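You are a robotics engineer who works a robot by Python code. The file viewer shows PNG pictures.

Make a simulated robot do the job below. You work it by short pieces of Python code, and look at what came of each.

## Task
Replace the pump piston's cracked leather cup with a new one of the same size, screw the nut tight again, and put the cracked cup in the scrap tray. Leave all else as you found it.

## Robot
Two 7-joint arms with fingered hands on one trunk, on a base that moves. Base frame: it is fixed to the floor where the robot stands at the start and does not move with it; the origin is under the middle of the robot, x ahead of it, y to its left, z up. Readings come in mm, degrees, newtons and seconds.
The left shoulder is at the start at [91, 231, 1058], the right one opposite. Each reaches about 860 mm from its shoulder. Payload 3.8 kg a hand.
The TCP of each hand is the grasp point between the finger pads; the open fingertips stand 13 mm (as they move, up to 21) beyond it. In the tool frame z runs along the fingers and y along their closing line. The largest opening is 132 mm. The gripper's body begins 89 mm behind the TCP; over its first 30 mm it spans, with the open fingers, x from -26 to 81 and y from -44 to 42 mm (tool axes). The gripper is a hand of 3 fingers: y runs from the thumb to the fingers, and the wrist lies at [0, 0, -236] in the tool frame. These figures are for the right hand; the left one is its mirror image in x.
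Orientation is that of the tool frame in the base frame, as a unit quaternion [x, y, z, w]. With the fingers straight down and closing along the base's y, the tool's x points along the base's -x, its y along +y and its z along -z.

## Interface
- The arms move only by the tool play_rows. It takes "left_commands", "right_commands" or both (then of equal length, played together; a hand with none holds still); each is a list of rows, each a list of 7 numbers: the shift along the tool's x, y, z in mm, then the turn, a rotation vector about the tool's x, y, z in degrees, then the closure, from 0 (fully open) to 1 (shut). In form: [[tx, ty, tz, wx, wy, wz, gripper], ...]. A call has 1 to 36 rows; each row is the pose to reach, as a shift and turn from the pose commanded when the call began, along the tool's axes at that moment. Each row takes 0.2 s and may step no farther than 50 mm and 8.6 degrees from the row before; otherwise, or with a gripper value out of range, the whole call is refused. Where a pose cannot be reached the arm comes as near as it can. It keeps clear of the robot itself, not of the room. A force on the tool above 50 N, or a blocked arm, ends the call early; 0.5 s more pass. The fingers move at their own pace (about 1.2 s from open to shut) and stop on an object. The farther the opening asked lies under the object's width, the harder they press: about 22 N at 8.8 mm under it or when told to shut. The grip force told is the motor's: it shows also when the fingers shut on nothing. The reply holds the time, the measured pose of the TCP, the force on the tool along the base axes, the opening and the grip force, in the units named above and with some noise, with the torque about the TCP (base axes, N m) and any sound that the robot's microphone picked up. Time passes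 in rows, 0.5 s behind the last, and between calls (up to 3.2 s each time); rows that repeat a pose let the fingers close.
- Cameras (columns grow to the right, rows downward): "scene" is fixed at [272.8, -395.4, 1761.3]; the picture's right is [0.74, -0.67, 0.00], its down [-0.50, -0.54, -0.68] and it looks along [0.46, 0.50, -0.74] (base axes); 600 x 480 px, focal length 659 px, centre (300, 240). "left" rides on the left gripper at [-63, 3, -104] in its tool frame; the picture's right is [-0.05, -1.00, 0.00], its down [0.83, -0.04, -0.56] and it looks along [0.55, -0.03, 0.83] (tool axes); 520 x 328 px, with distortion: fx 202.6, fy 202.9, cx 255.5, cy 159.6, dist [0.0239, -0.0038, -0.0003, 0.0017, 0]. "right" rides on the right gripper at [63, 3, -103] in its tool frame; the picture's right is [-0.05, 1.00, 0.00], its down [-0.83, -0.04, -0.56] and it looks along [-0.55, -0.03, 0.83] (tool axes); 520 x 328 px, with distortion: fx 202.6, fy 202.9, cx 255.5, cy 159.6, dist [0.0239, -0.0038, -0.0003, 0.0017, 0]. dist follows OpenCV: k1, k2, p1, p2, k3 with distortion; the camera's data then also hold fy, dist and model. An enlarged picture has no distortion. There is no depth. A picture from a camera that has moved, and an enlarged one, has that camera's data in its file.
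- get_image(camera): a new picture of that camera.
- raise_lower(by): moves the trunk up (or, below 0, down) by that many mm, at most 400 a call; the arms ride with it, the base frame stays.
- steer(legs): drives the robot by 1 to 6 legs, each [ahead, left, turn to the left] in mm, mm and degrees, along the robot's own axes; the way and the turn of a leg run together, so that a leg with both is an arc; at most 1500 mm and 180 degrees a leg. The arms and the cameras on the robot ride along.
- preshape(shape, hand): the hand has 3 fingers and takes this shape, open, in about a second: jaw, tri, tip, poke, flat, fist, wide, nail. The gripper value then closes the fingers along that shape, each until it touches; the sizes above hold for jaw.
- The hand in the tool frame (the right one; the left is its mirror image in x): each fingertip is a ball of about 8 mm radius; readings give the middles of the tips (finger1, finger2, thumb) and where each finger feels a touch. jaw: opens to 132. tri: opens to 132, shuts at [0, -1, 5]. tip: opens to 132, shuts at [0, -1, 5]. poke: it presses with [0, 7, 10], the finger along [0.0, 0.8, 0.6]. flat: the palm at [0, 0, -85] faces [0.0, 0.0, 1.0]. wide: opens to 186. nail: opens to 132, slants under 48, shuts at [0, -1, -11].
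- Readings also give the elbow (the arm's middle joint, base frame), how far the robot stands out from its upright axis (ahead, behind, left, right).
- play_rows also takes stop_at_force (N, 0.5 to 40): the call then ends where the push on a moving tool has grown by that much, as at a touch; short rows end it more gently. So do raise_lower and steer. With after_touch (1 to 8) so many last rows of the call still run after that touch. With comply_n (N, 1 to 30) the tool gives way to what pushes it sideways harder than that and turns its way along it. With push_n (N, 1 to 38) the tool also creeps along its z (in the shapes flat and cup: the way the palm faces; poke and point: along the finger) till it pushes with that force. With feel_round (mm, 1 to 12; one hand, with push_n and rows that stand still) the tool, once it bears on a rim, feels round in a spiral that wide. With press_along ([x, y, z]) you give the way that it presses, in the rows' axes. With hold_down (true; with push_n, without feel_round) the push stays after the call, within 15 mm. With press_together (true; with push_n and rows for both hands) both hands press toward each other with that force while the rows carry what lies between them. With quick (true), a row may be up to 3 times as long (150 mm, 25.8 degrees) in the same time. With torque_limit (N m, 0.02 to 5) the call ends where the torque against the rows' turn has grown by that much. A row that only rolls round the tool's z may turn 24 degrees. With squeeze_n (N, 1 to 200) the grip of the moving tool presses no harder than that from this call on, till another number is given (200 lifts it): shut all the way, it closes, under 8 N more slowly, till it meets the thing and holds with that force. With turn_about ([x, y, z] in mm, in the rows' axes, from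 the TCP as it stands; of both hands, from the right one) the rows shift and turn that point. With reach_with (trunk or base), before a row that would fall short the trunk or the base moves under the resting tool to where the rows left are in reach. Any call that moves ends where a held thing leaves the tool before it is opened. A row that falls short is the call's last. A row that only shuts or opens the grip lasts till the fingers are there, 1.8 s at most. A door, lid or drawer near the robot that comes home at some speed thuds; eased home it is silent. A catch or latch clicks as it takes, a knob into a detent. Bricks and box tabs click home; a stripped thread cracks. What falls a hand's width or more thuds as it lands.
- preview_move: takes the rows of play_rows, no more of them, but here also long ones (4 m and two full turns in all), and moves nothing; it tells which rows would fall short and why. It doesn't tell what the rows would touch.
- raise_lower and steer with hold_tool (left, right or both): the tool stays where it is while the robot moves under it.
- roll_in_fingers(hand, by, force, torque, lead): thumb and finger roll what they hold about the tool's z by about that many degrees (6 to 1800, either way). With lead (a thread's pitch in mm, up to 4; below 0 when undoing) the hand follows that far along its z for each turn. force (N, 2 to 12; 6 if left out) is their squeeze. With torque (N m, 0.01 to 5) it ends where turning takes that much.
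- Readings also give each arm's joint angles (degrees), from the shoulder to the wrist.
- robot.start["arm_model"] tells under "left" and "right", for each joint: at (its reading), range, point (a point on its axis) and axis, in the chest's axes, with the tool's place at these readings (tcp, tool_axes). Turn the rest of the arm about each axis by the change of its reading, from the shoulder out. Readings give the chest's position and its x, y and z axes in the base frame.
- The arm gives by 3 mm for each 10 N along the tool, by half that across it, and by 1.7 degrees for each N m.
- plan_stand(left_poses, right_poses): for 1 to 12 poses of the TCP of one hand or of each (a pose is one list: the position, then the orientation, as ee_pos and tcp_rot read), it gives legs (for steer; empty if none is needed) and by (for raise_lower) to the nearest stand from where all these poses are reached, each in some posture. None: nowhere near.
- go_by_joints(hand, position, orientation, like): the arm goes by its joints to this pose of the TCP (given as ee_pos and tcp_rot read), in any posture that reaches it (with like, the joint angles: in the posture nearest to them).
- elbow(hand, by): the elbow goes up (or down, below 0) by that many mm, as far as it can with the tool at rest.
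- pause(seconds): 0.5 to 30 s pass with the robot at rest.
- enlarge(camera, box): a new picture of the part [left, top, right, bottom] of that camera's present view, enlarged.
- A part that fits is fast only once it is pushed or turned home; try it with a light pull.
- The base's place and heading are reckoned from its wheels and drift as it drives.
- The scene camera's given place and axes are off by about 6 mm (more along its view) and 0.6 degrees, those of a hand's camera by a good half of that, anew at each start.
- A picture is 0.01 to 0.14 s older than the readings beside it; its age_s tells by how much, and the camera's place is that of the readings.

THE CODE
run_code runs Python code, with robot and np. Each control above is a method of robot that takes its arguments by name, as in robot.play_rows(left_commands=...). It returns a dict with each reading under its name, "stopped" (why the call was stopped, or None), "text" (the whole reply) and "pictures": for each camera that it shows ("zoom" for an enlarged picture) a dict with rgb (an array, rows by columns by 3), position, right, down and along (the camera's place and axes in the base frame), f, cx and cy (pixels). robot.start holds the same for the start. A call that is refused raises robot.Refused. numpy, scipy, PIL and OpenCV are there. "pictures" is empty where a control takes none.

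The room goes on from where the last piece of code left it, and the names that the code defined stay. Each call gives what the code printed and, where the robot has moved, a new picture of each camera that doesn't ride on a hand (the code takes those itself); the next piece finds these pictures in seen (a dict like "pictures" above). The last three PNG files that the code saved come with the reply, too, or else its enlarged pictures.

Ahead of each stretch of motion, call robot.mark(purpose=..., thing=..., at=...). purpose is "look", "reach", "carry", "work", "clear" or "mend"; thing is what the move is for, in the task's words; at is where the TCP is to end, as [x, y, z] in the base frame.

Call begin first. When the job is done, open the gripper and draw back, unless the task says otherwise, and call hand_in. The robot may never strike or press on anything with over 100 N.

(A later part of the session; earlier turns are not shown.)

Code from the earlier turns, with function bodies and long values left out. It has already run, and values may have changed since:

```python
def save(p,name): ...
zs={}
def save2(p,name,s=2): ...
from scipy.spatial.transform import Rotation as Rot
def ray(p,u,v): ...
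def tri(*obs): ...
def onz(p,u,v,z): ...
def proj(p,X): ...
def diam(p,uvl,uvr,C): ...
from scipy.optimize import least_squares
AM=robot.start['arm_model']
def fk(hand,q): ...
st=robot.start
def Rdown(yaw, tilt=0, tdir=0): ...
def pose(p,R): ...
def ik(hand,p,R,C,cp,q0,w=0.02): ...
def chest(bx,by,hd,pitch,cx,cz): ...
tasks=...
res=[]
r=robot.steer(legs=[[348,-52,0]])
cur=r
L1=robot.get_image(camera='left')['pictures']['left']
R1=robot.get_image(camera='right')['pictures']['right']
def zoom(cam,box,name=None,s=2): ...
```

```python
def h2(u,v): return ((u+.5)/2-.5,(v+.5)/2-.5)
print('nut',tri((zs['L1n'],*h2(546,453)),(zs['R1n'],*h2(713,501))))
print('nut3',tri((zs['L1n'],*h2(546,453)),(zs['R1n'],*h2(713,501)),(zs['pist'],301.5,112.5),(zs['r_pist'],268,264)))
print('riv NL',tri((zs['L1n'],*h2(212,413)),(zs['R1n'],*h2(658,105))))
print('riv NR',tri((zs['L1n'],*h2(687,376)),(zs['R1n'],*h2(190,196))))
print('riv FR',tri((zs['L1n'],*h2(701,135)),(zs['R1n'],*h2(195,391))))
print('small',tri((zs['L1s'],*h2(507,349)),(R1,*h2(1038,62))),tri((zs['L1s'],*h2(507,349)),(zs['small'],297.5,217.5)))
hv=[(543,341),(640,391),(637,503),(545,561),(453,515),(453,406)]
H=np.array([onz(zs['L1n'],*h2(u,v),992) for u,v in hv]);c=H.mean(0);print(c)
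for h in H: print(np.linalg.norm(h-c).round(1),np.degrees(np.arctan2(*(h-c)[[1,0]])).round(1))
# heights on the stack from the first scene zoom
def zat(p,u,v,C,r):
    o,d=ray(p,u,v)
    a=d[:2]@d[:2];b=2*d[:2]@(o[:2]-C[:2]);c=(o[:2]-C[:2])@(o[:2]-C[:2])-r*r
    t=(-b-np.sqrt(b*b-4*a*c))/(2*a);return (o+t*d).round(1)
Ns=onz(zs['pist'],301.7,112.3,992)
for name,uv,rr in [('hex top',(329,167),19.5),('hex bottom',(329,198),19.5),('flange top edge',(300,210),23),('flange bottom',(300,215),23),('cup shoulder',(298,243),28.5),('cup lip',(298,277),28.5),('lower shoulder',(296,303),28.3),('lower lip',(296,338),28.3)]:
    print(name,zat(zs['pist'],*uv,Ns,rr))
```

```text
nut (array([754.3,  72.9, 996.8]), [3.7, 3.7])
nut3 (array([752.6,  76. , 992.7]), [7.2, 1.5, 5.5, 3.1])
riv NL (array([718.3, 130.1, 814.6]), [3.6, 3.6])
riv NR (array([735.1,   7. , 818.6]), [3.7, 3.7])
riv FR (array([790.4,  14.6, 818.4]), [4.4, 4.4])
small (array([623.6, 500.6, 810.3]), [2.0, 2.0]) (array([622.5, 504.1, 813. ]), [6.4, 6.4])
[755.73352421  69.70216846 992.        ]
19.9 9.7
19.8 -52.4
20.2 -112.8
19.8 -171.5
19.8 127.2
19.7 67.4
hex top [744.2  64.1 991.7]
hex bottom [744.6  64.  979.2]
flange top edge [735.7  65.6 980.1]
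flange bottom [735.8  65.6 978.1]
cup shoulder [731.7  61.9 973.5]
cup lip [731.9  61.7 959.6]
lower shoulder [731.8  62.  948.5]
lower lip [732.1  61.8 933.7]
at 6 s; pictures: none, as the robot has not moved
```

```python
from scipy.interpolate import CubicSpline, PchipInterpolator
def P(h,r=None): return np.array((r or cur)[h+'_ee_pos'],float)
def Q(h,r=None): return Rot.from_quat((r or cur)[h+'_tcp_rot'])
def yawof(R):
    y=R.as_matrix()[:,1];return np.degrees(np.arctan2(y[1],y[0]))-90
cmd={h:[P(h),Q(h)] for h in ('left','right')}
yaw={h:yawof(Q(h)) for h in ('left','right')}
grip={'left':0.,'right':0.}
def curve(h,wps,n=None,vmax=42,wmax=8.0):
    # wps: list of (x,y,z,yaw,grip); smooth, eased path from the commanded pose
    W=np.array([list(cmd[h][0])+[yaw[h],grip[h]]]+[list(w) for w in wps],float)
    seg=np.maximum(np.maximum(np.linalg.norm(np.diff(W[:,:3],axis=0),axis=1)/vmax,np.abs(np.diff(W[:,3]))/wmax),0.3)
    s=np.r_[0,np.cumsum(seg)];f=PchipInterpolator(s,W,axis=0)
    def samp(n):
        v=np.minimum(1,np.minimum(np.arange(1,n+1),np.arange(n,0,-1))/3.);t=np.cumsum(v)/v.sum()
        return f(t*s[-1])
    if n is None:
        n=max(2,int(s[-1]))
        while True:
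            T=np.vstack([W[0],samp(n)])
            if np.linalg.norm(np.diff(T[:,:3],axis=0),axis=1).max()<=vmax and np.abs(np.diff(T[:,3])).max()<=wmax:break
            n+=1
    return samp(n)
def torows(h,T):
    p0,R0_=cmd[h];rows=[]
    for x in T:
        rv=(R0_.inv()*Rdown(x[3])).as_rotvec(degrees=True)
        want=-(x[3]-yaw[h])
        if abs(want)>170: rv=np.array([0,0,want])
        rows.append([float(a) for a in list(R0_.inv().apply(x[:3]-p0))+list(rv)+[min(1,max(0,x[4]))]])
    return rows
def brief(r,hs=('left','right')):
    print('t',r.get('clock'),'stopped:',r['stopped'])
    for h in hs:
        print(h,'pos',r[h+'_ee_pos'],'yaw',round(yawof(Q(h,r)),1),'zaxis',Q(h,r).as_matrix()[:2,2].round(3),'F',r[h+'_ft_force'],'T',r[h+'_torque'],'w',r[h+'_grip_width'],'gf',r[h+'_finger_force'])
        print('   tips',r[h+'_fingertips'],'q',r[h+'_joint angles'])
    known=('clock','_ee_pos','_tcp_rot','_ft_force','_torque:','_grip_width','_finger_force','_shape','_fingertips','_joint angles','_elbow','trunk travel','robot x','stands out','chest ')
    for l in r['text'].split('\n'):
        if not any(k in l.split(':')[0]+':' for k in known): print('  >>',l)
def play(Ts,preview=False,**kw):
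    global cur
    a={h+'_commands':torows(h,T) for h,T in Ts.items()}
    if preview: print(robot.preview_move(**a)['text']);return
    r=robot.play_rows(**a,**kw);cur=r
    for h,T in Ts.items():
        if r['stopped'] or 'push_n' in kw or 'comply_n' in kw:
            cmd[h]=[P(h),Q(h)];y=yawof(Q(h));yaw[h]=y+360*round((np.mean([yaw[h],T[-1][3]])-y)/360)
        else:
            cmd[h]=[np.array(T[-1][:3]),Rdown(T[-1][3])];yaw[h]=T[-1][3]
        grip[h]=T[-1][4]
    brief(r,tuple(Ts));return r
TR=curve('right',[(690,-40,1200,-45,0.2),(748,68,1110,-100,0.45)])
TL=curve('left',[(735,290,1240,-10,0.1),(660,350,1090,-20,0.3)],n=len(TR))
print(len(TR));print(np.c_[TR,TL].round(0))
play({'right':TR,'left':TL},preview=True)
C=np.array(cur['chest axes']).T;cp=np.array(cur['chest position'])
for h,p,R in [('right',[748,68,1110],Rdown(-100)),('right',[753,75,995],Rdown(-100)),('left',[660,350,1090],Rdown(-20)),('left',[753,75,970],Rdown(-20)),('left',[920,-85,820],Rdown(-30)),('left',[622,502,820],Rdown(0))]:
    q0=np.array(cur[h+'_joint angles']);q0[6]=80 if h=='right' else -20
    q,e,el=ik(h,p,R,C,cp,q0);print(h,p,q.round(0),round(e,1),el.round(0))
```

```text
15
[[ 630. -161. 1324.   -2.    0.  784.  149. 1292.   -0.    0.]
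 [ 638. -145. 1307.   -8.    0.  780.  169. 1290.   -2.    0.]
 [ 650. -121. 1281.  -15.    0.  772.  198. 1284.   -3.    0.]
 [ 661.  -98. 1257.  -23.    0.  764.  225. 1276.   -5.    0.]
 [ 672.  -76. 1235.  -31.    0.  756.  248. 1267.   -6.    0.]
 [ 682.  -56. 1215.  -38.    0.  747.  269. 1256.   -8.    0.]
 [ 691.  -37. 1198.  -46.    0.  738.  286. 1244.  -10.    0.]
 [ 700.  -20. 1182.  -54.    0.  728.  299. 1231.  -11.    0.]
 [ 709.   -3. 1167.  -61.    0.  718.  311. 1214.  -13.    0.]
 [ 718.   13. 1152.  -69.    0.  708.  323. 1194.  -14.    0.]
 [ 726.   29. 1139.  -77.    0.  696.  333. 1172.  -16.    0.]
 [ 734.   43. 1128.  -85.    0.  685.  341. 1146.  -17.    0.]
 [ 741.   56. 1118.  -92.    0.  673.  347. 1119.  -19.    0.]
 [ 746.   64. 1112.  -97.    0.  664.  349. 1100.  -20.    0.]
 [ 748.   68. 1110. -100.    0.  660.  350. 1090.  -20.    0.]]
every row is in reach
left fingertips at the last pose, as now bent (base frame): [[696.0, 415.0, 1085.0], [673.0, 423.0, 1085.0], [634.0, 279.0, 1086.0]]
right fingertips at the last pose, as now bent (base frame): [[824.0, 66.0, 1105.0], [820.0, 43.0, 1105.0], [675.0, 80.0, 1106.0]]
right [748, 68, 1110] [123.  20. -81.  74. 116. -90.  89.] 0.0 [ 665. -219. 1334.]
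right [753, 75, 995] [113.  16. -84.  77. 105. -82.  92.] 0.0 [ 686. -214. 1267.]
left [660, 350, 1090] [ 22. 120.  -4. 118. -59.  84. -82.] 0.0 [ 386.  469. 1341.]
left [753, 75, 970] [105.  58. -91. 113. -79.  75. -36.] 0.0 [ 646.  344. 1279.]
left [920, -85, 820] [ 92.  -1. -86.  18. -84.  76. -84.] 0.5 [ 668.   62. 1125.]
left [622, 502, 820] [ 11. 107. -42. 105. -81.  49. -82.] 0.0 [ 394.  505. 1250.]
at 6 s; pictures: scene
```

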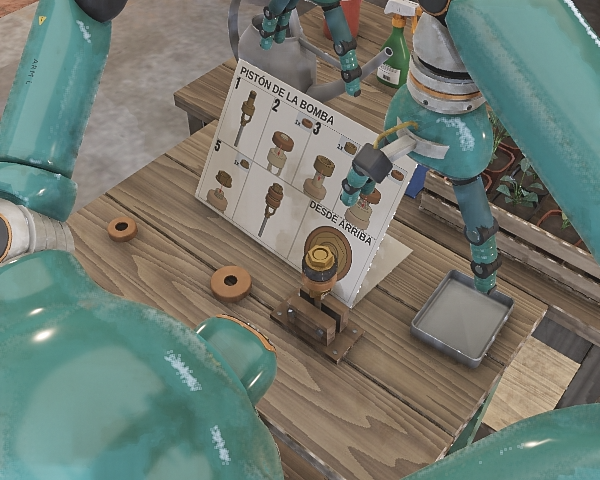

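```python
TR=curve('right',[(690,-40,1200,-40,0.2),(748,68,1100,-90,0.45)])
TL=curve('left',[(755,260,1240,-10,0.1),(725,315,1130,-20,0.3)],n=len(TR))
robot.mark(purpose='reach',thing='nut',at=[748,68,1100])
r=play({'right':TR,'left':TL})
R2=robot.get_image(camera='right')['pictures']['right'];L2=robot.get_image(camera='left')['pictures']['left']
save2(R2,'R2.png');save2(L2,'L2.png')
u,v=proj(R2,[753,75,985]);zs['R2n']=zoom('right',[u-60,v-38,u+60,v+38],'a.png')
```

```text
t 8.9 stopped: None
right pos [749.2, 67.2, 1099.6] yaw -90.2 zaxis [-0.003 -0.006] F [0.8, 0.2, 0.4] T [-0.01, -0.03, -0.01] w 68.7 gf 0.1
   tips [[12.1, 40.6, 4.5], [-12.2, 41.0, 5.5], [0.0, -43.9, 3.1]] q [133.7, 20.0, -98.1, 73.8, 131.0, -78.6, 72.3]
left pos [724.2, 315.1, 1130.7] yaw -19.9 zaxis [-0.001  0.004] F [0.0, -0.3, -0.6] T [-0.01, 0.03, 0.0] w 92.4 gf 0.0
   tips [[-12.1, 52.2, 5.9], [12.4, 52.0, 6.6], [0.4, -53.8, 6.0]] q [117.4, 96.3, -90.2, 109.2, -66.1, 96.8, -73.3]
  >> left joints allow a turn about the tool's z of: [100.0, -250.0]
  >> right joints allow a turn about the tool's z of: [120.0, -250.0]
at 9 s; pictures: scene, R2.png, L2.png, a.png
```

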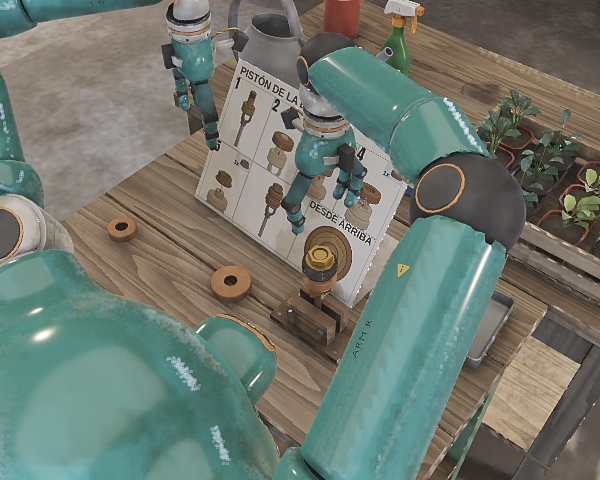

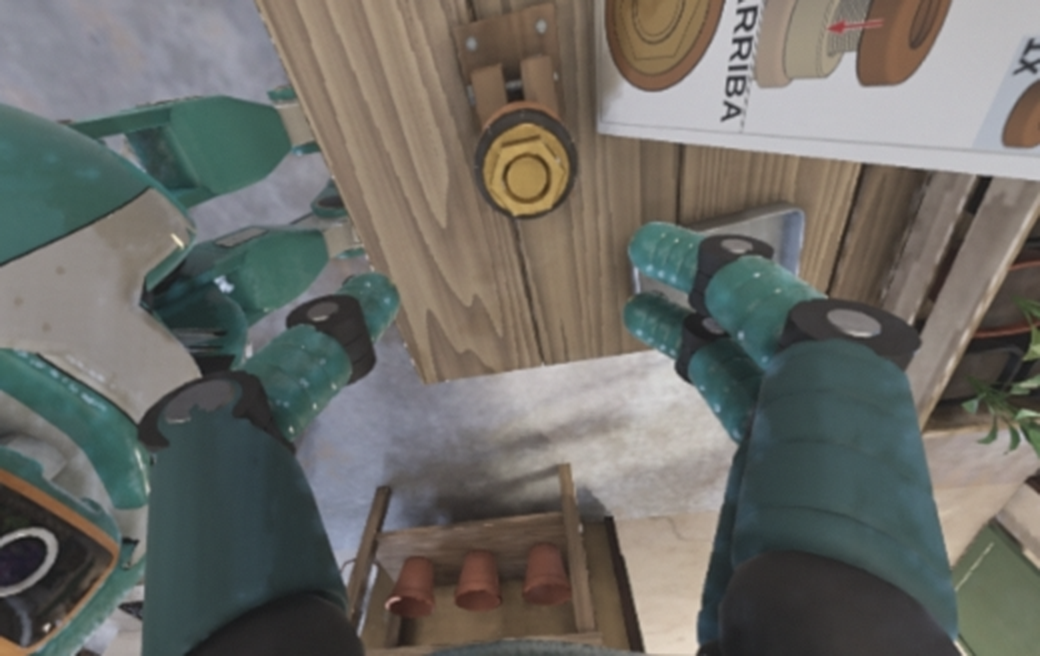

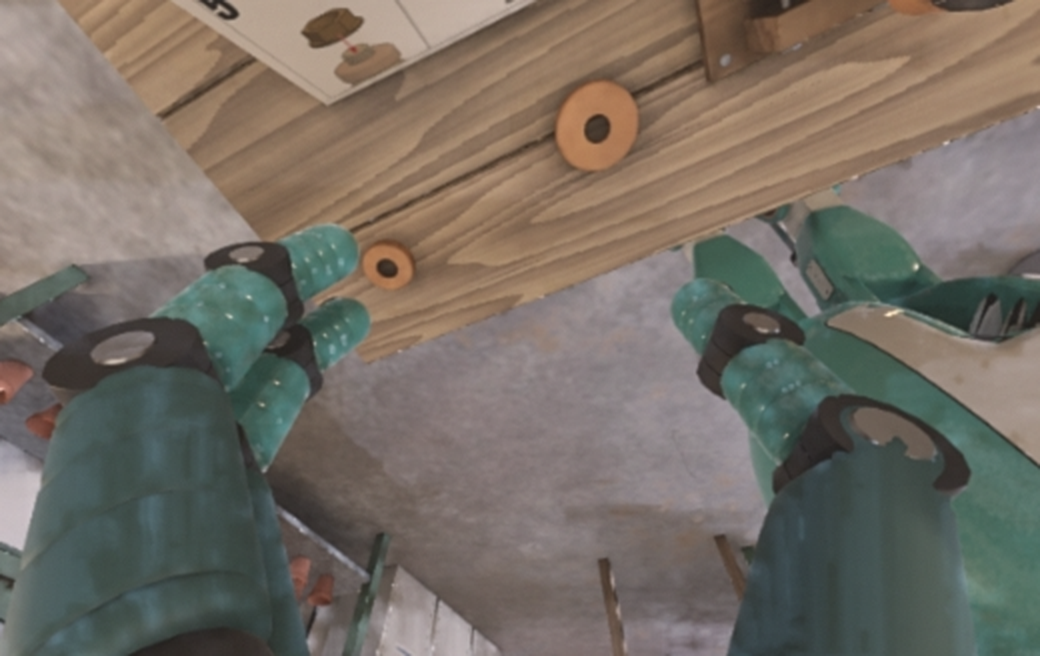

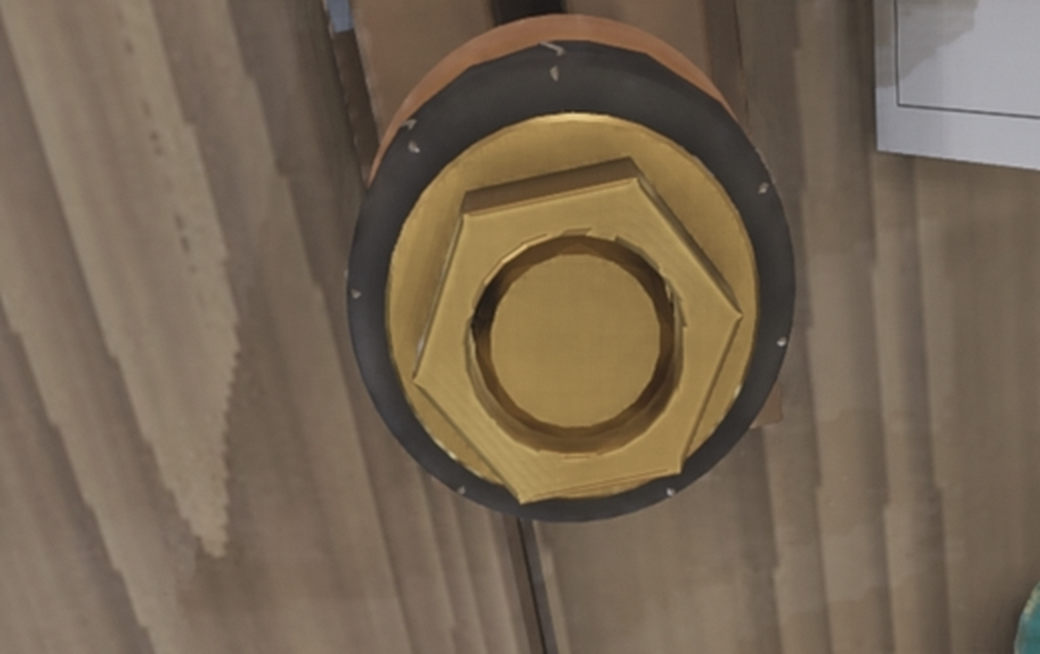

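```python
hvR2=[(637,177),(741,316),(680,471),(521,502),(415,378),(466,214)]
for zt in (990,995):
    H=np.array([onz(zs['R2n'],*h2(u,v),zt) for u,v in hvR2]);c=H.mean(0);print(c.round(1),np.linalg.norm(H-c,axis=1).round(1),np.degrees(np.arctan2((H-c)[:,1],(H-c)[:,0])).round(1))
u,v=proj(L2,[622,502,820]);zs['L2s']=zoom('left',[u-43,v-27,u+43,v+27],'b.png')
TR=curve('right',[(c[0],c[1],1025,-172,0.56)])
robot.mark(purpose='reach',thing='nut',at=[float(c[0]),float(c[1]),1025])
r=play({'right':TR})
R3=robot.get_image(camera='right')['pictures']['right'];save2(R3,'R3.png')
u,v=proj(R3,[c[0],c[1],988]);zs['R3n']=zoom('right',[u-80,v-50,u+80,v+50],'a.png')
```

```text
[758.7  73.5 990. ] [19.9 19.6 19.8 19.9 19.6 19.7] [  68.2    7.7  -51.8 -112.1 -172.5  127.9]
[758.6  74.8 995. ] [19.4 19.1 19.4 19.5 19.1 19.2] [  68.2    7.7  -51.8 -112.1 -172.5  127.9]
t 11.9 stopped: None
right pos [760.0, 74.1, 1024.4] yaw -172.0 zaxis [-0.002  0.002] F [0.2, 0.0, -0.5] T [-0.03, -0.04, 0.01] w 58.5 gf 0.1
   tips [[12.2, 36.6, 5.3], [-12.1, 37.9, 4.7], [-0.1, -37.2, 4.2]] q [137.4, 13.2, -115.8, 74.6, 143.8, -63.1, 146.6]
  >> right joints allow a turn about the tool's z of: [30.0, -330.0]
at 12 s; pictures: scene, b.png, R3.png, a.png
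```

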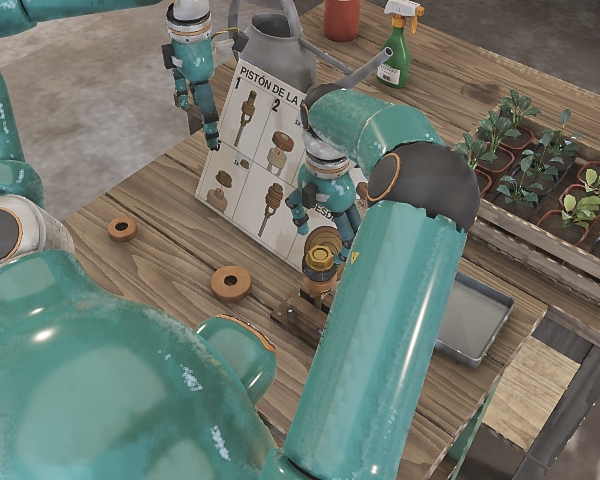

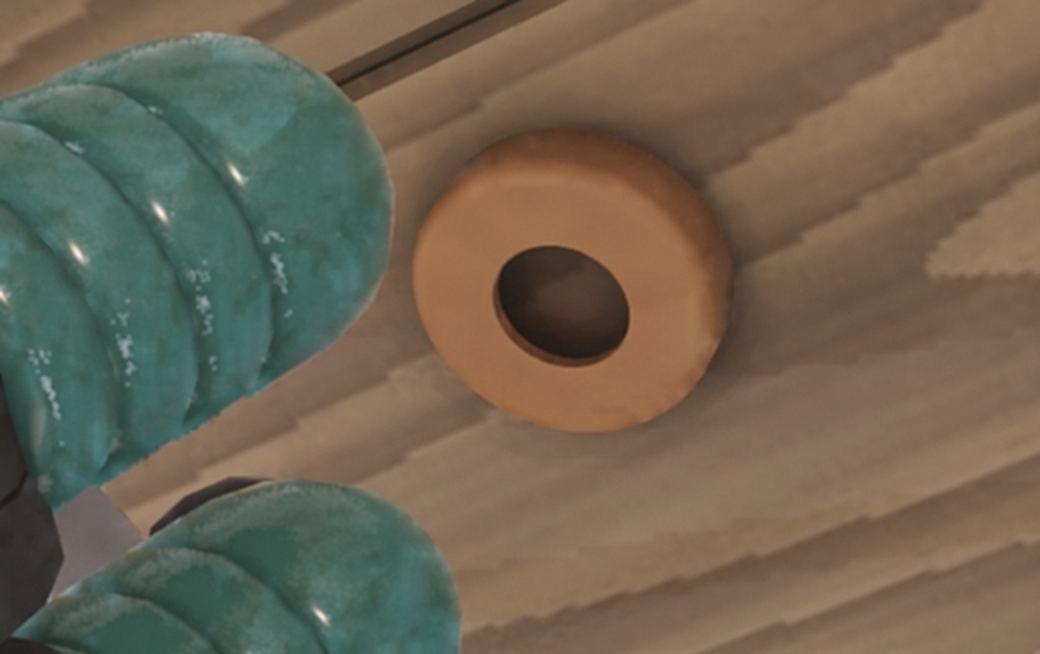

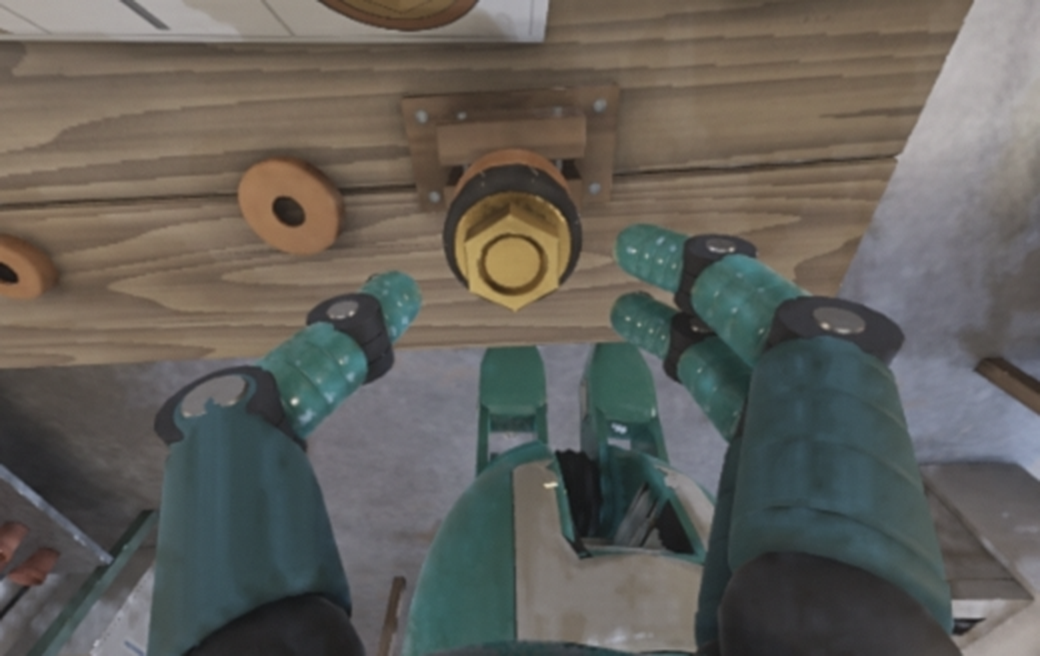

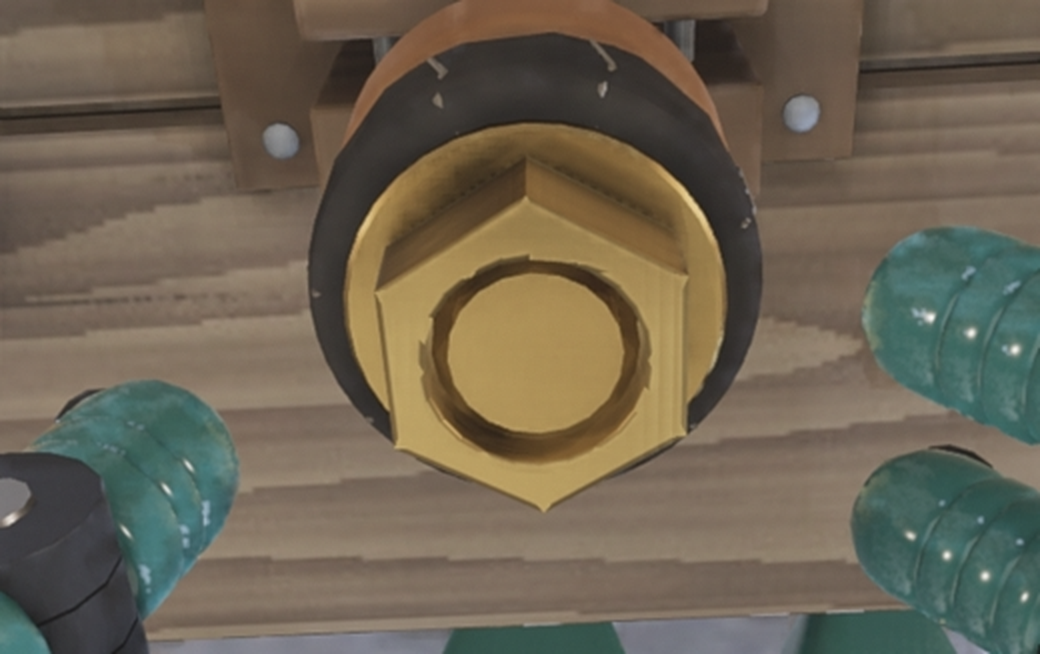

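```python
Rt=Q('right').as_matrix();pt=P('right')
tipsW=[pt+Rt@np.array(t) for t in cur['right_fingertips']]
tip_obs=[(948,311),(929,524),(157,461)]
for X,o in zip(tipsW,tip_obs): print(proj(zs['R3n'],X)*2+.5,o)
hvR3=[(527,196),(686,276),(686,433),(545,512),(395,447),(377,293)]
for zt in (990,995):
    H=np.array([onz(zs['R3n'],*h2(u,v),zt) for u,v in hvR3]);c=H.mean(0);print(c.round(1),np.linalg.norm(H-c,axis=1).round(1),np.degrees(np.arctan2((H-c)[:,1],(H-c)[:,0])).round(1))
def corr(p,d):
    M=np.array([p['right'],p['down'],p['along']]).T
    M2=M@Rot.from_rotvec(np.radians(d[3:])).as_matrix()
    q=dict(p);q['position']=np.array(p['position'])+M@d[:3];q['right'],q['down'],q['along']=M2.T
    return q
def hexpt(x,k): 
    a=np.radians(x[4]+60*k);return np.array([x[0]+x[3]*np.cos(a),x[1]+x[3]*np.sin(a),x[2]])
obsR=[(zs['R2n'],[1,0,5,4,3,2],hvR2),(zs['R3n'],[0,5,4,3,2,1],hvR3)]
rivR={'NL':[(zs['R1n'],658,105),(zs['R3n'],281,141)],'NR':[(zs['R1n'],190,196),(zs['R3n'],802,114)],'FR':[(zs['R1n'],195,391),(R3,599,105),(R2,541,27)],'big':[(R1,809,139),(R3,288,211)]}
rivR['NR'].append((R3,594,189))
def res(x):
    d=x[5:11];out=list(d[:3]/3.5)+list(d[3:]/0.35)
    for p,ks,uv in obsR:
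        for k,o in zip(ks,uv): out+=list((proj(corr(p,d),hexpt(x,k))-h2(*o))/2.)
    out+=list((proj(corr(zs['R1n'],d),x[:3])-h2(713,501))/2.)
    for X,o in zip(tipsW,tip_obs): out+=list((proj(corr(zs['R3n'],d),X)-h2(*o))/4.)
    for i,(k,ob) in enumerate(rivR.items()):
        for p,u,v in ob: out+=list((proj(corr(p,d),x[11+3*i:14+3*i])-h2(u,v))/(2 if p['f']>300 else .7))
    return np.array(out)
x0=np.r_[758,74,992,19.6,8,np.zeros(6),718,130,815,735,7,816,790,14,816,695,250,825]
s=least_squares(res,x0);print(s.x.round(2));print(s.fun.round(1));print(np.sqrt(np.diag(np.linalg.inv(s.jac.T@s.jac))).round(2))
dR=s.x[5:11];NUT=s.x[:3]
```

```text
[934.76680755 317.18996401] (948, 311)
[920.72073982 545.82383882] (929, 524)
[141.2079688  478.80979103] (157, 461)
[754.9  73.2 990. ] [20.1 19.9 20.  20.2 20.1 19.9] [   7.8  -51.5 -111.5 -171.7  127.8   68.3]
[757.4  73.4 995. ] [19.3 19.2 19.3 19.4 19.4 19.2] [   7.8  -51.5 -111.5 -171.7  127.8   68.3]
[ 7.5463e+02  7.3980e+01  9.9529e+02  1.9600e+01  1.1470e+01 -2.9100e+00
  7.4000e-01 -2.2700e+00 -6.9000e-01  9.0000e-01 -3.2600e+00  7.0837e+02
  1.3503e+02  7.9809e+02  7.3387e+02  9.3600e+00  8.0053e+02  7.9542e+02
  6.2060e+01  6.8558e+02  6.8204e+02  2.5140e+02  8.0675e+02]
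[ -0.8   0.2  -0.6  -2.    2.6  -9.3  -0.7  -2.4   0.   -2.8  -0.6  -2.2
  -0.4  -2.5  -1.1  -1.9  -1.2  -2.6   1.6   1.6   2.    1.5   1.4   1.2
   1.6   0.1   2.3   0.4   1.9   0.7  -5.7  13.2   0.2   1.4  -1.1   2.6
   0.4  -3.2   1.9  -0.5   1.9  -0.9   0.   -0.   -0.4   0.1   0.4  -0.2
  10.1 -25.3 -42.8 -20.   13.2  60.5   4.8   1.    3.   -1.2]
[0.33 0.28 1.21 0.23 0.44 0.35 0.54 1.18 0.14 0.1  0.18 1.04 1.33 3.98
 0.73 0.66 3.44 0.88 0.92 5.99 1.66 2.63 4.47]
at 12 s; pictures: none, as the robot has not moved
```

```python
rivR['FR']=rivR['FR'][:2];rivR['NL'].append((R2,472,44))
s=least_squares(res,x0);np.set_printoptions(suppress=True,linewidth=160);print(s.x.round(2));print(s.fun.round(1));print(np.sqrt(np.diag(np.linalg.inv(s.jac.T@s.jac))).round(2))
dR=s.x[5:11];NUT=s.x[:3]
print('nut in tool frame',Rt.T@(NUT-pt))
pc=corr(zs['R3n'],dR)
print('hex bottom',zat(pc,*h2(527,158),NUT,s.x[3]),'top',zat(pc,*h2(527,196),NUT,s.x[3]))
```

```text
[757.49  74.76 997.86  19.25   7.42  -1.04   0.81  -2.15  -0.21  -0.2    0.58 721.38 131.9  817.37 736.94  10.02 817.   792.69  17.74 815.52 702.08 245.59
 819.76]
[-0.3  0.2 -0.6 -0.6 -0.6  1.6 -0.1  0.2  0.2 -0.5 -0.3 -0.2  0.1 -0.5 -0.3  0.3 -0.2 -0.1 -0.   0.2  0.5  0.2 -0.1  0.3 -0.1 -0.3  0.3  0.1 -0.1 -0.2 -0.5
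  1.4 -0.7 -1.   0.1  0.6  0.7  1.2 -0.2  0.5  0.2 -0.1 -0.7 -0.3  0.4 -0.4 -0.1 -0.   0.6 -0.3  0.3 -0.3  0.3 -0.2  0.3  0.   0.1 -0.1]
[0.3  0.27 1.17 0.22 0.44 0.33 0.54 1.16 0.14 0.1  0.19 0.88 1.07 3.55 0.7  0.64 3.17 0.75 0.79 3.71 1.53 2.59 4.4 ]
nut in tool frame [-2.3411845  -0.95142128 26.5481524 ]
hex bottom [776.6  77.3 985.5] top [776.6  77.2 997.6]
at 12 s; pictures: none, as the robot has not moved
```

```python
cmd['right'][0]=cmd['right'][0]+np.array([1.3,-0.75,-0.5])
robot.mark(purpose='reach',thing='nut',at=[757.5,74.8,998.7])
T=np.array([[758.8,74.4,1017,-172.1,0.58],[757.7,74.8,1007,-172.3,0.6],[757.5,74.8,1001,-172.3,0.62],[757.5,74.8,998.7,-172.3,0.62],[757.5,74.8,998.7,-172.3,1.0],[757.5,74.8,998.7,-172.3,1.0]])
r=play({'right':T})
R4=robot.get_image(camera='right')['pictures']['right']
u,v=proj(R4,NUT);zs['R4n']=zoom('right',[u-80,v-60,u+80,v+40],'a.png')
```

```text
t 14.6 stopped: None
right pos [756.1, 73.9, 997.0] yaw -172.2 zaxis [-0.002  0.002] F [0.4, 0.2, -0.3] T [-0.03, -0.04, 0.05] w 29.4 gf 22.1
   tips [[12.0, 22.0, 5.1], [-12.2, 23.0, 5.3], [0.0, -22.4, 4.5]] q [135.6, 11.9, -116.6, 75.9, 142.3, -59.9, 148.4]
  >> left_mean force: [0.17, 0.11, -0.24]
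  >> right_mean force: [0.34, 0.25, 0.13]
  >> right_touch: [[8.5, 17.5, 4.6], [-10.3, 18.3, 5.1], [0.2, -17.1, 3.6]]
  >> right joints allow a turn about the tool's z of: [30.0, -330.0]
at 15 s; pictures: scene, a.png
```

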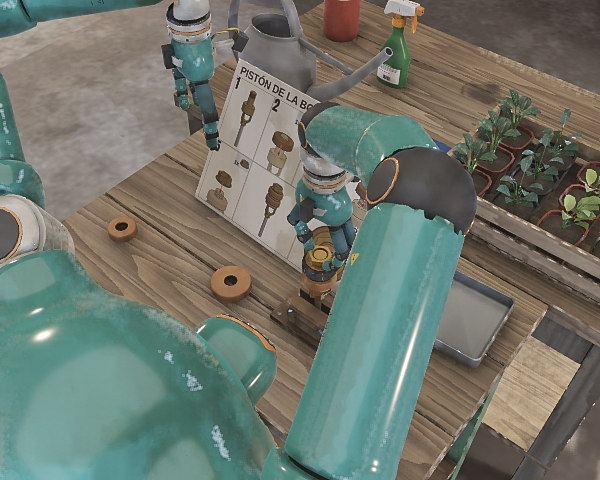

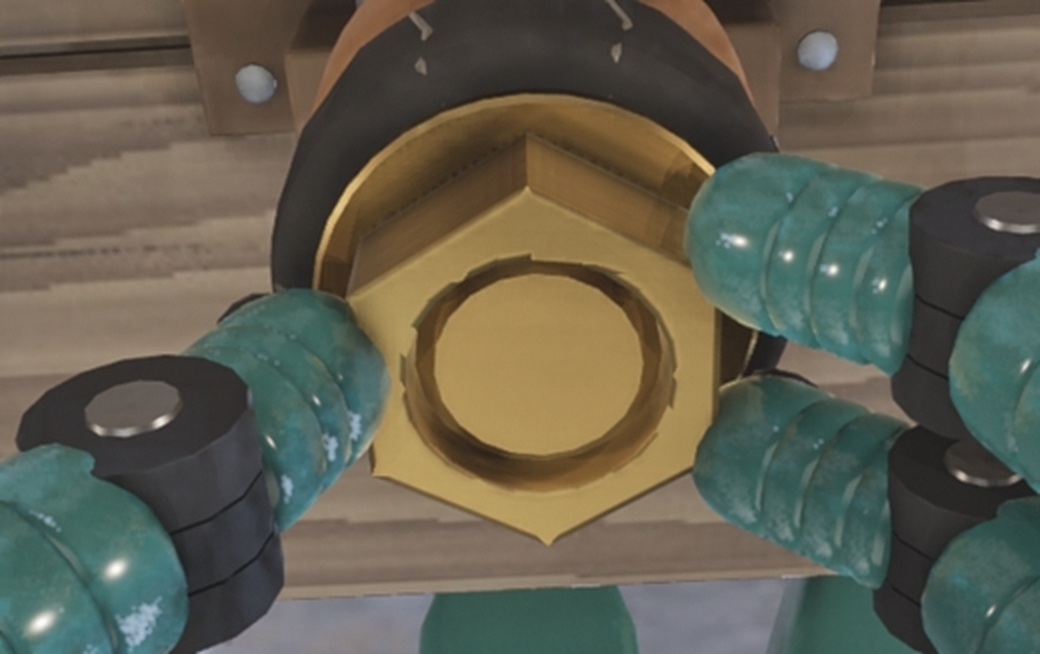

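```python
def to_tool(p,h,r=None):
    Rt=Q(h,r).as_matrix();q=dict(p);q['position']=Rt.T@(np.array(p['position'])-P(h,r))
    for k in ('right','down','along'): q[k]=Rt.T@np.array(p[k])
    return q
pc=to_tool(corr(zs['R4n'],dR),'right');print(pc['position'])
for zt in (-2,0,2,4):
    a=onz(pc,*h2(527,188),zt);b=onz(pc,*h2(549,544),zt);print(zt,((a+b)/2).round(1),np.linalg.norm(a-b)/2)
for t,o in zip(cur['right_fingertips'],[(787,243),(782,462),(296,383)]): print(proj(pc,t)*2+.5,o)
zs['S4']=zoom('scene',[275,215,375,295],'b.png',1)
```

```text
[  64.51222127    1.38930722 -106.86145972]
-2 [ 2.4 -0.5 -2. ] 18.911083008191955
0 [ 1.2 -0.5  0. ] 19.271770014823105
2 [ 0.  -0.6  2. ] 19.632457021454236
4 [-1.2 -0.6  4. ] 19.993144028085382
[776.33565264 237.94847351] (787, 243)
[775.62962309 454.43051165] (782, 462)
[315.63922314 381.34478056] (296, 383)
at 15 s; pictures: b.png
```

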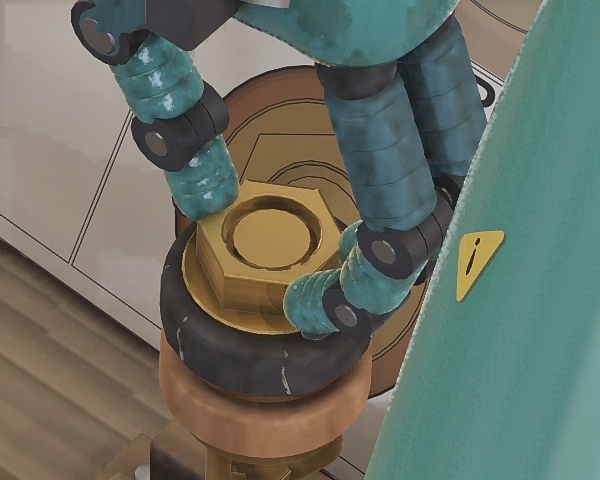

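```python
robot.mark(purpose='work',thing='nut',at=[757.5,74.8,998.7])
def turn(dy,n,dz=0,g=1.0,h='right',**kw):
    p=cmd[h][0];y=yaw[h]
    T=np.array([[p[0],p[1],p[2]+dz*(i+1)/n,y+dy*(i+1)/n,g] for i in range(n)])
    return play({h:T},**kw)
log=[]
for i in range(4):
    r=turn(4,2);log.append((yaw['right'],r['right_torque'][2]))
    if r['stopped'] or (i>0 and abs(log[-1][1])<abs(log[-2][1])+0.03) or abs(log[-1][1])>1.5:break
print(log)
zs['R5n']=zoom('right',[u-80,v-60,u+80,v+40],'a.png')
```

```text
t 15.5 stopped: None
right pos [758.5, 74.3, 998.0] yaw -168.3 zaxis [ 0.    -0.002] F [1.0, 1.1, 0.3] T [-0.04, -0.03, 0.02] w 28.8 gf 15.7
   tips [[12.1, 21.3, 5.4], [-12.2, 23.0, 5.3], [0.0, -22.4, 4.5]] q [135.0, 12.0, -115.7, 75.6, 141.1, -60.6, 144.9]
  >> right_touch: [[7.1, 18.2, 5.5], [-10.5, 16.8, 5.3], [0.5, -15.9, 4.6]]
  >> right joints allow a turn about the tool's z of: [40.0, -330.0]
t 16.2 stopped: None
right pos [758.9, 74.6, 998.0] yaw -164.8 zaxis [ 0.002 -0.002] F [3.6, 0.8, -0.2] T [-0.07, -0.01, -0.06] w 28.0 gf 22.2
   tips [[12.4, 20.5, 3.8], [-11.6, 22.7, 5.4], [0.0, -22.4, 4.5]] q [134.9, 11.7, -116.0, 75.4, 141.3, -60.5, 141.1]
  >> right_touch: [[7.0, 16.3, 4.3], [-10.6, 17.4, 5.2], [-0.8, -15.4, 4.2]]
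  >> right joints allow a turn about the tool's z of: [40.0, -330.0]
t 16.9 stopped: None
right pos [758.8, 74.7, 997.9] yaw -160.4 zaxis [ 0.004 -0.001] F [2.3, 3.5, 0.0] T [-0.04, -0.01, -0.02] w 28.1 gf 22.4
   tips [[12.4, 20.5, 3.8], [-11.6, 22.7, 5.4], [0.0, -22.4, 4.5]] q [134.4, 12.0, -115.1, 75.6, 140.0, -60.8, 137.7]
  >> right_touch: [[6.6, 15.9, 4.1], [-11.1, 17.0, 4.7], [-1.5, -16.2, 3.9]]
  >> right joints allow a turn about the tool's z of: [40.0, -320.0]
[(np.float64(-168.3), 0.02), (np.float64(-164.3), -0.06), (np.float64(-160.3), -0.02)]
at 17 s; pictures: scene, a.png
```

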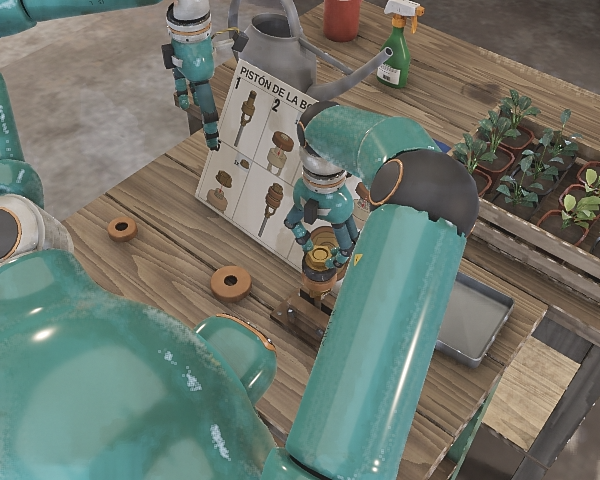

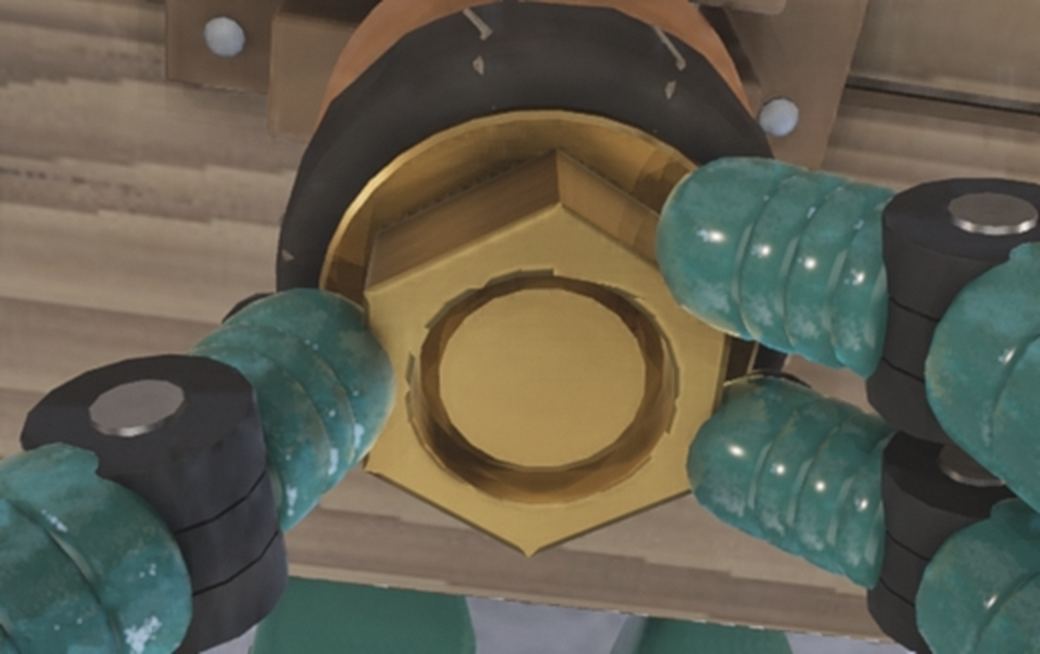

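```python
def nutang(p,a,b,z=996.5):
    pc=corr(p,dR);A=onz(pc,*h2(*a),z);B=onz(pc,*h2(*b),z);return ((A+B)/2).round(1),round(np.linalg.norm(A-B)/2,2),round(np.degrees(np.arctan2(*(A-B)[[1,0]])),1)
print(nutang(zs['R4n'],(527,188),(549,544)),nutang(zs['R5n'],(560,204),(529,553)))
box=[u-80,v-60,u+80,v+40]
r=turn(30,5,dz=0.2,torque_limit=1.5)
zs['R6n']=zoom('right',box,'a.png')
```

```text
(array([756.9,  74.6, 996.5]), np.float64(19.38), np.float64(7.6)) (array([757.9,  75.1, 996.5]), np.float64(19.15), np.float64(12.1))
t 18.2 stopped: None
right pos [757.3, 76.1, 996.7] yaw -130.6 zaxis [0.006 0.001] F [-0.6, 2.8, 0.3] T [-0.02, -0.04, -0.03] w 28.1 gf 22.5
   tips [[12.3, 18.3, 4.0], [-11.6, 22.7, 5.4], [0.0, -22.4, 4.5]] q [130.5, 13.4, -109.9, 75.4, 133.3, -63.7, 111.3]
  >> right_touch: [[7.4, 15.8, 4.4], [-10.8, 16.4, 4.4], [-1.0, -16.1, 4.1]]
  >> right joints allow a turn about the tool's z of: [70.0, -290.0]
at 18 s; pictures: scene, a.png
```

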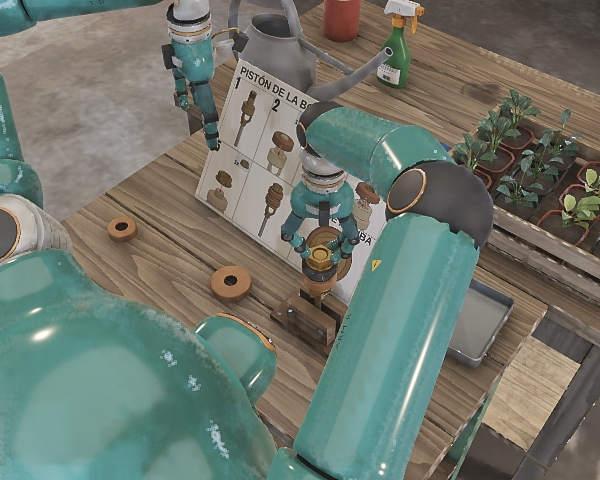

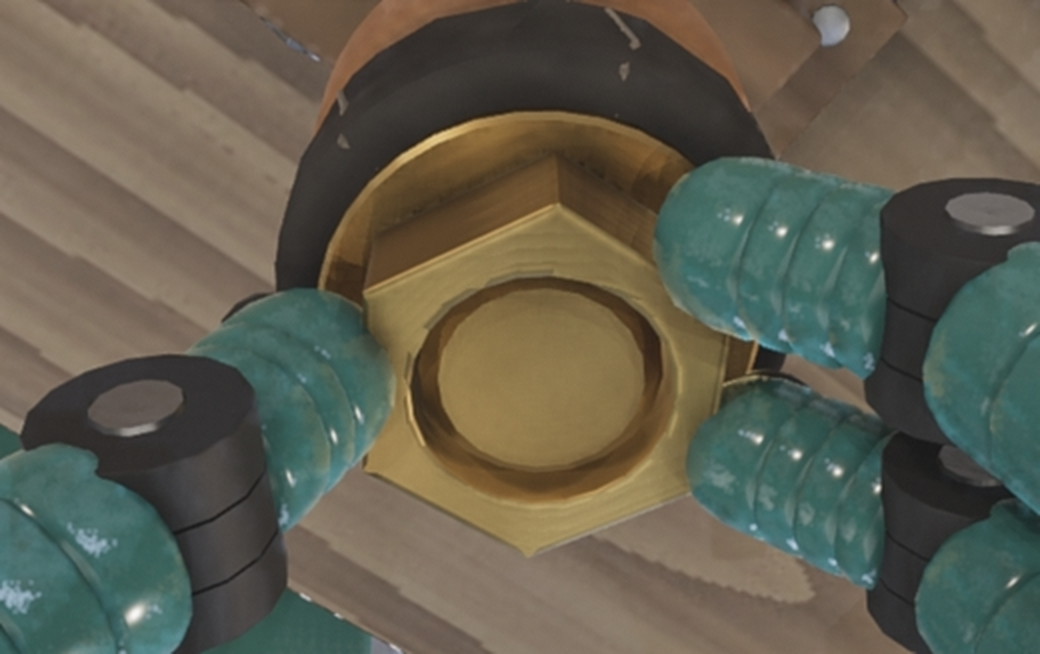

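```python
def spin(dy,dz=0,g=1.0,w=18,h='right',pre=[],post=[],**kw):
    n=int(np.ceil(abs(dy)/w))+1
    v=np.ones(n);v[0]=v[-1]=.5;t=np.cumsum(v)/v.sum()
    p=cmd[h][0];y=yaw[h]
    T=[[p[0],p[1],p[2],y,gg] for gg in pre]+[[p[0],p[1],p[2]+dz*a,y+dy*a,g] for a in t]
    T+=[T[-1][:4]+[gg] for gg in post]
    return play({h:np.array(T)},**kw)
r=spin(265.5,dz=1.6,torque_limit=1.0)
zs['R7n']=zoom('right',box,'a.png');zs['S7']=zoom('scene',[275,215,375,295],'b.png',1)
```

```text
t 21.7 stopped: None
right pos [759.5, 72.9, 999.4] yaw -225.0 zaxis [-0.002 -0.006] F [3.4, -3.5, -0.6] T [-0.04, -0.01, -0.02] w 28.3 gf 21.7
   tips [[12.3, 18.3, 4.0], [-11.6, 22.7, 5.4], [-0.4, -21.7, 3.1]] q [110.6, 15.7, -80.6, 75.3, 102.6, -85.4, -143.4]
  >> right_touch: [[7.1, 16.3, 3.8], [-10.9, 16.5, 5.4], [-1.0, -15.7, 3.2]]
  >> right joints allow a turn about the tool's z of: [340.0, -30.0]
at 22 s; pictures: scene, a.png, b.png
```

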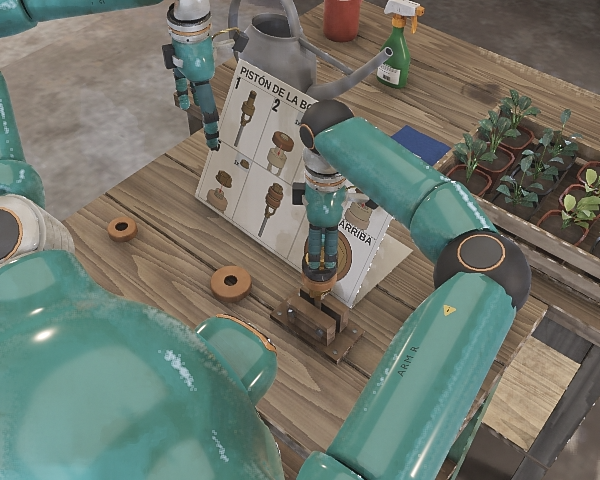

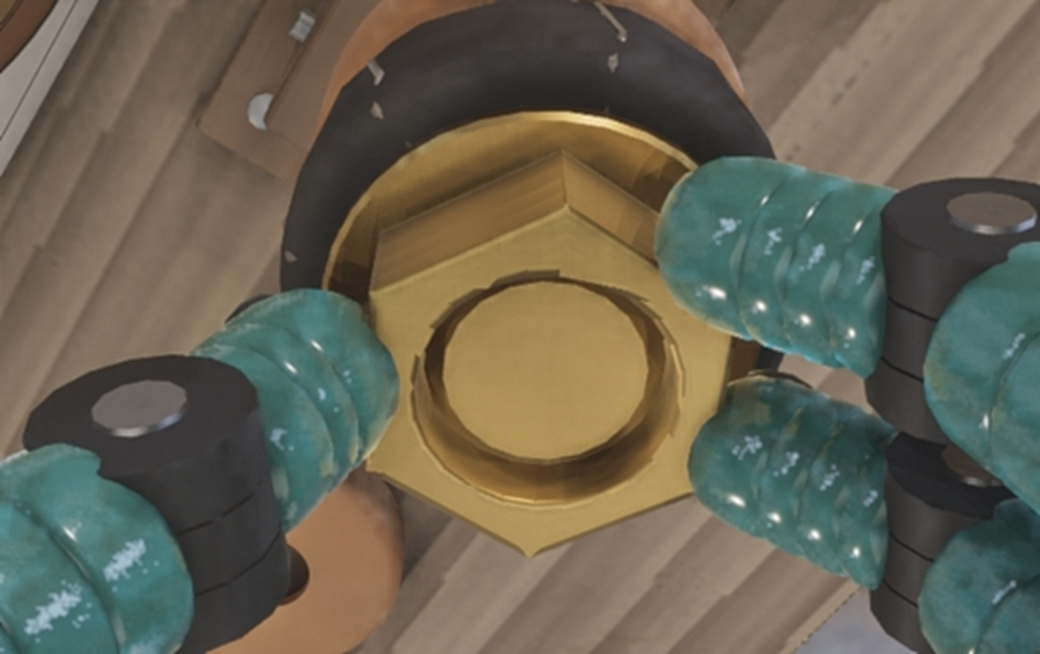

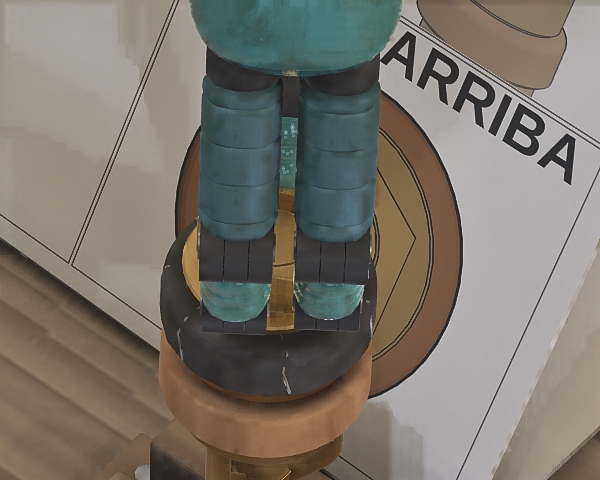

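```python
def ease(n):
    v=np.ones(n);v[0]=v[-1]=.5;return np.cumsum(v)/v.sum()
def restroke(dy,zgrip,zend,gopen=0.62,**kw):
    p=cmd['right'][0];y=yaw['right']
    T=[[p[0],p[1],p[2],y,gopen]]
    T+=[[p[0],p[1],p[2]+(zgrip-p[2])*a,y-dy*a,gopen] for a in ease(int(np.ceil(abs(dy)/23))+1)]
    T+=[[p[0],p[1],zgrip,y-dy,gopen],[p[0],p[1],zgrip,y-dy,1.0]]
    T+=[[p[0],p[1],zgrip+(zend-zgrip)*a,y-dy+dy*a,1.0] for a in ease(int(np.ceil(abs(dy)/20))+1)]
    return play({'right':np.array(T)},**kw)
print(cmd['right'][0],yaw['right'])
r=restroke(300,1000.3,1003.0);turned=600
zs['R8n']=zoom('right',box,'a.png')
```

```text
[ 757.5   74.8 1000.5] 135.2
t 31.8 stopped: None
right pos [758.1, 72.9, 1003.3] yaw -224.7 zaxis [-0.001 -0.002] F [2.0, -3.3, -3.0] T [0.01, -0.01, -0.06] w 27.6 gf 21.7
   tips [[12.4, 19.7, 5.9], [-12.2, 21.2, 5.8], [-0.4, -21.7, 3.1]] q [110.3, 15.9, -79.6, 75.9, 101.9, -85.9, -143.2]
  >> right_touch: [[7.5, 15.6, 4.6], [-9.3, 16.7, 5.4], [-1.6, -15.7, 5.0]]
  >> right joints allow a turn about the tool's z of: [340.0, -30.0]
at 32 s; pictures: scene, a.png
```

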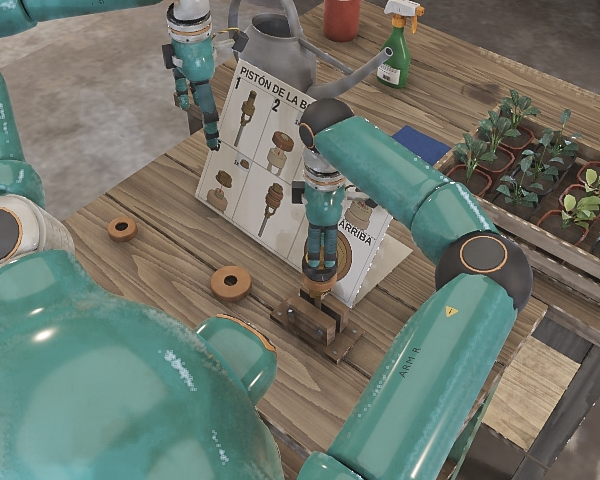

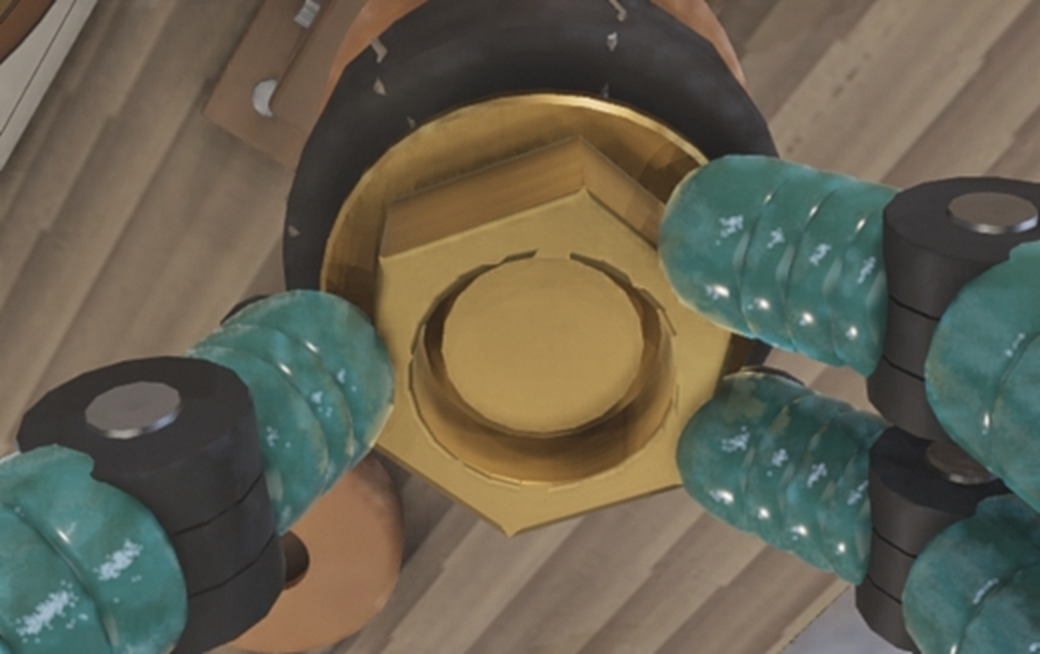

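```python
print(nutang(zs['R8n'],(584,190),(511,536),1000))
r=restroke(300,1001.8,1004.7);turned+=300
zs['R9n']=zoom('right',box,'a.png')
```

```text
(array([ 757.5,   73.9, 1000. ]), np.float64(19.25), np.float64(-57.9))
t 40.9 stopped: None
right pos [757.9, 72.7, 1004.4] yaw -224.8 zaxis [-0.002 -0.004] F [2.1, -2.5, -3.1] T [-0.02, 0.02, -0.06] w 27.7 gf 21.7
   tips [[11.9, 19.2, 4.7], [-11.8, 20.6, 5.1], [-0.4, -21.7, 3.1]] q [110.3, 15.9, -79.4, 75.6, 102.0, -86.2, -143.3]
  >> right_touch: [[8.1, 14.5, 4.8], [-9.3, 16.8, 4.9], [-1.7, -17.2, 3.9]]
  >> right joints allow a turn about the tool's z of: [340.0, -30.0]
at 41 s; pictures: scene, a.png
```

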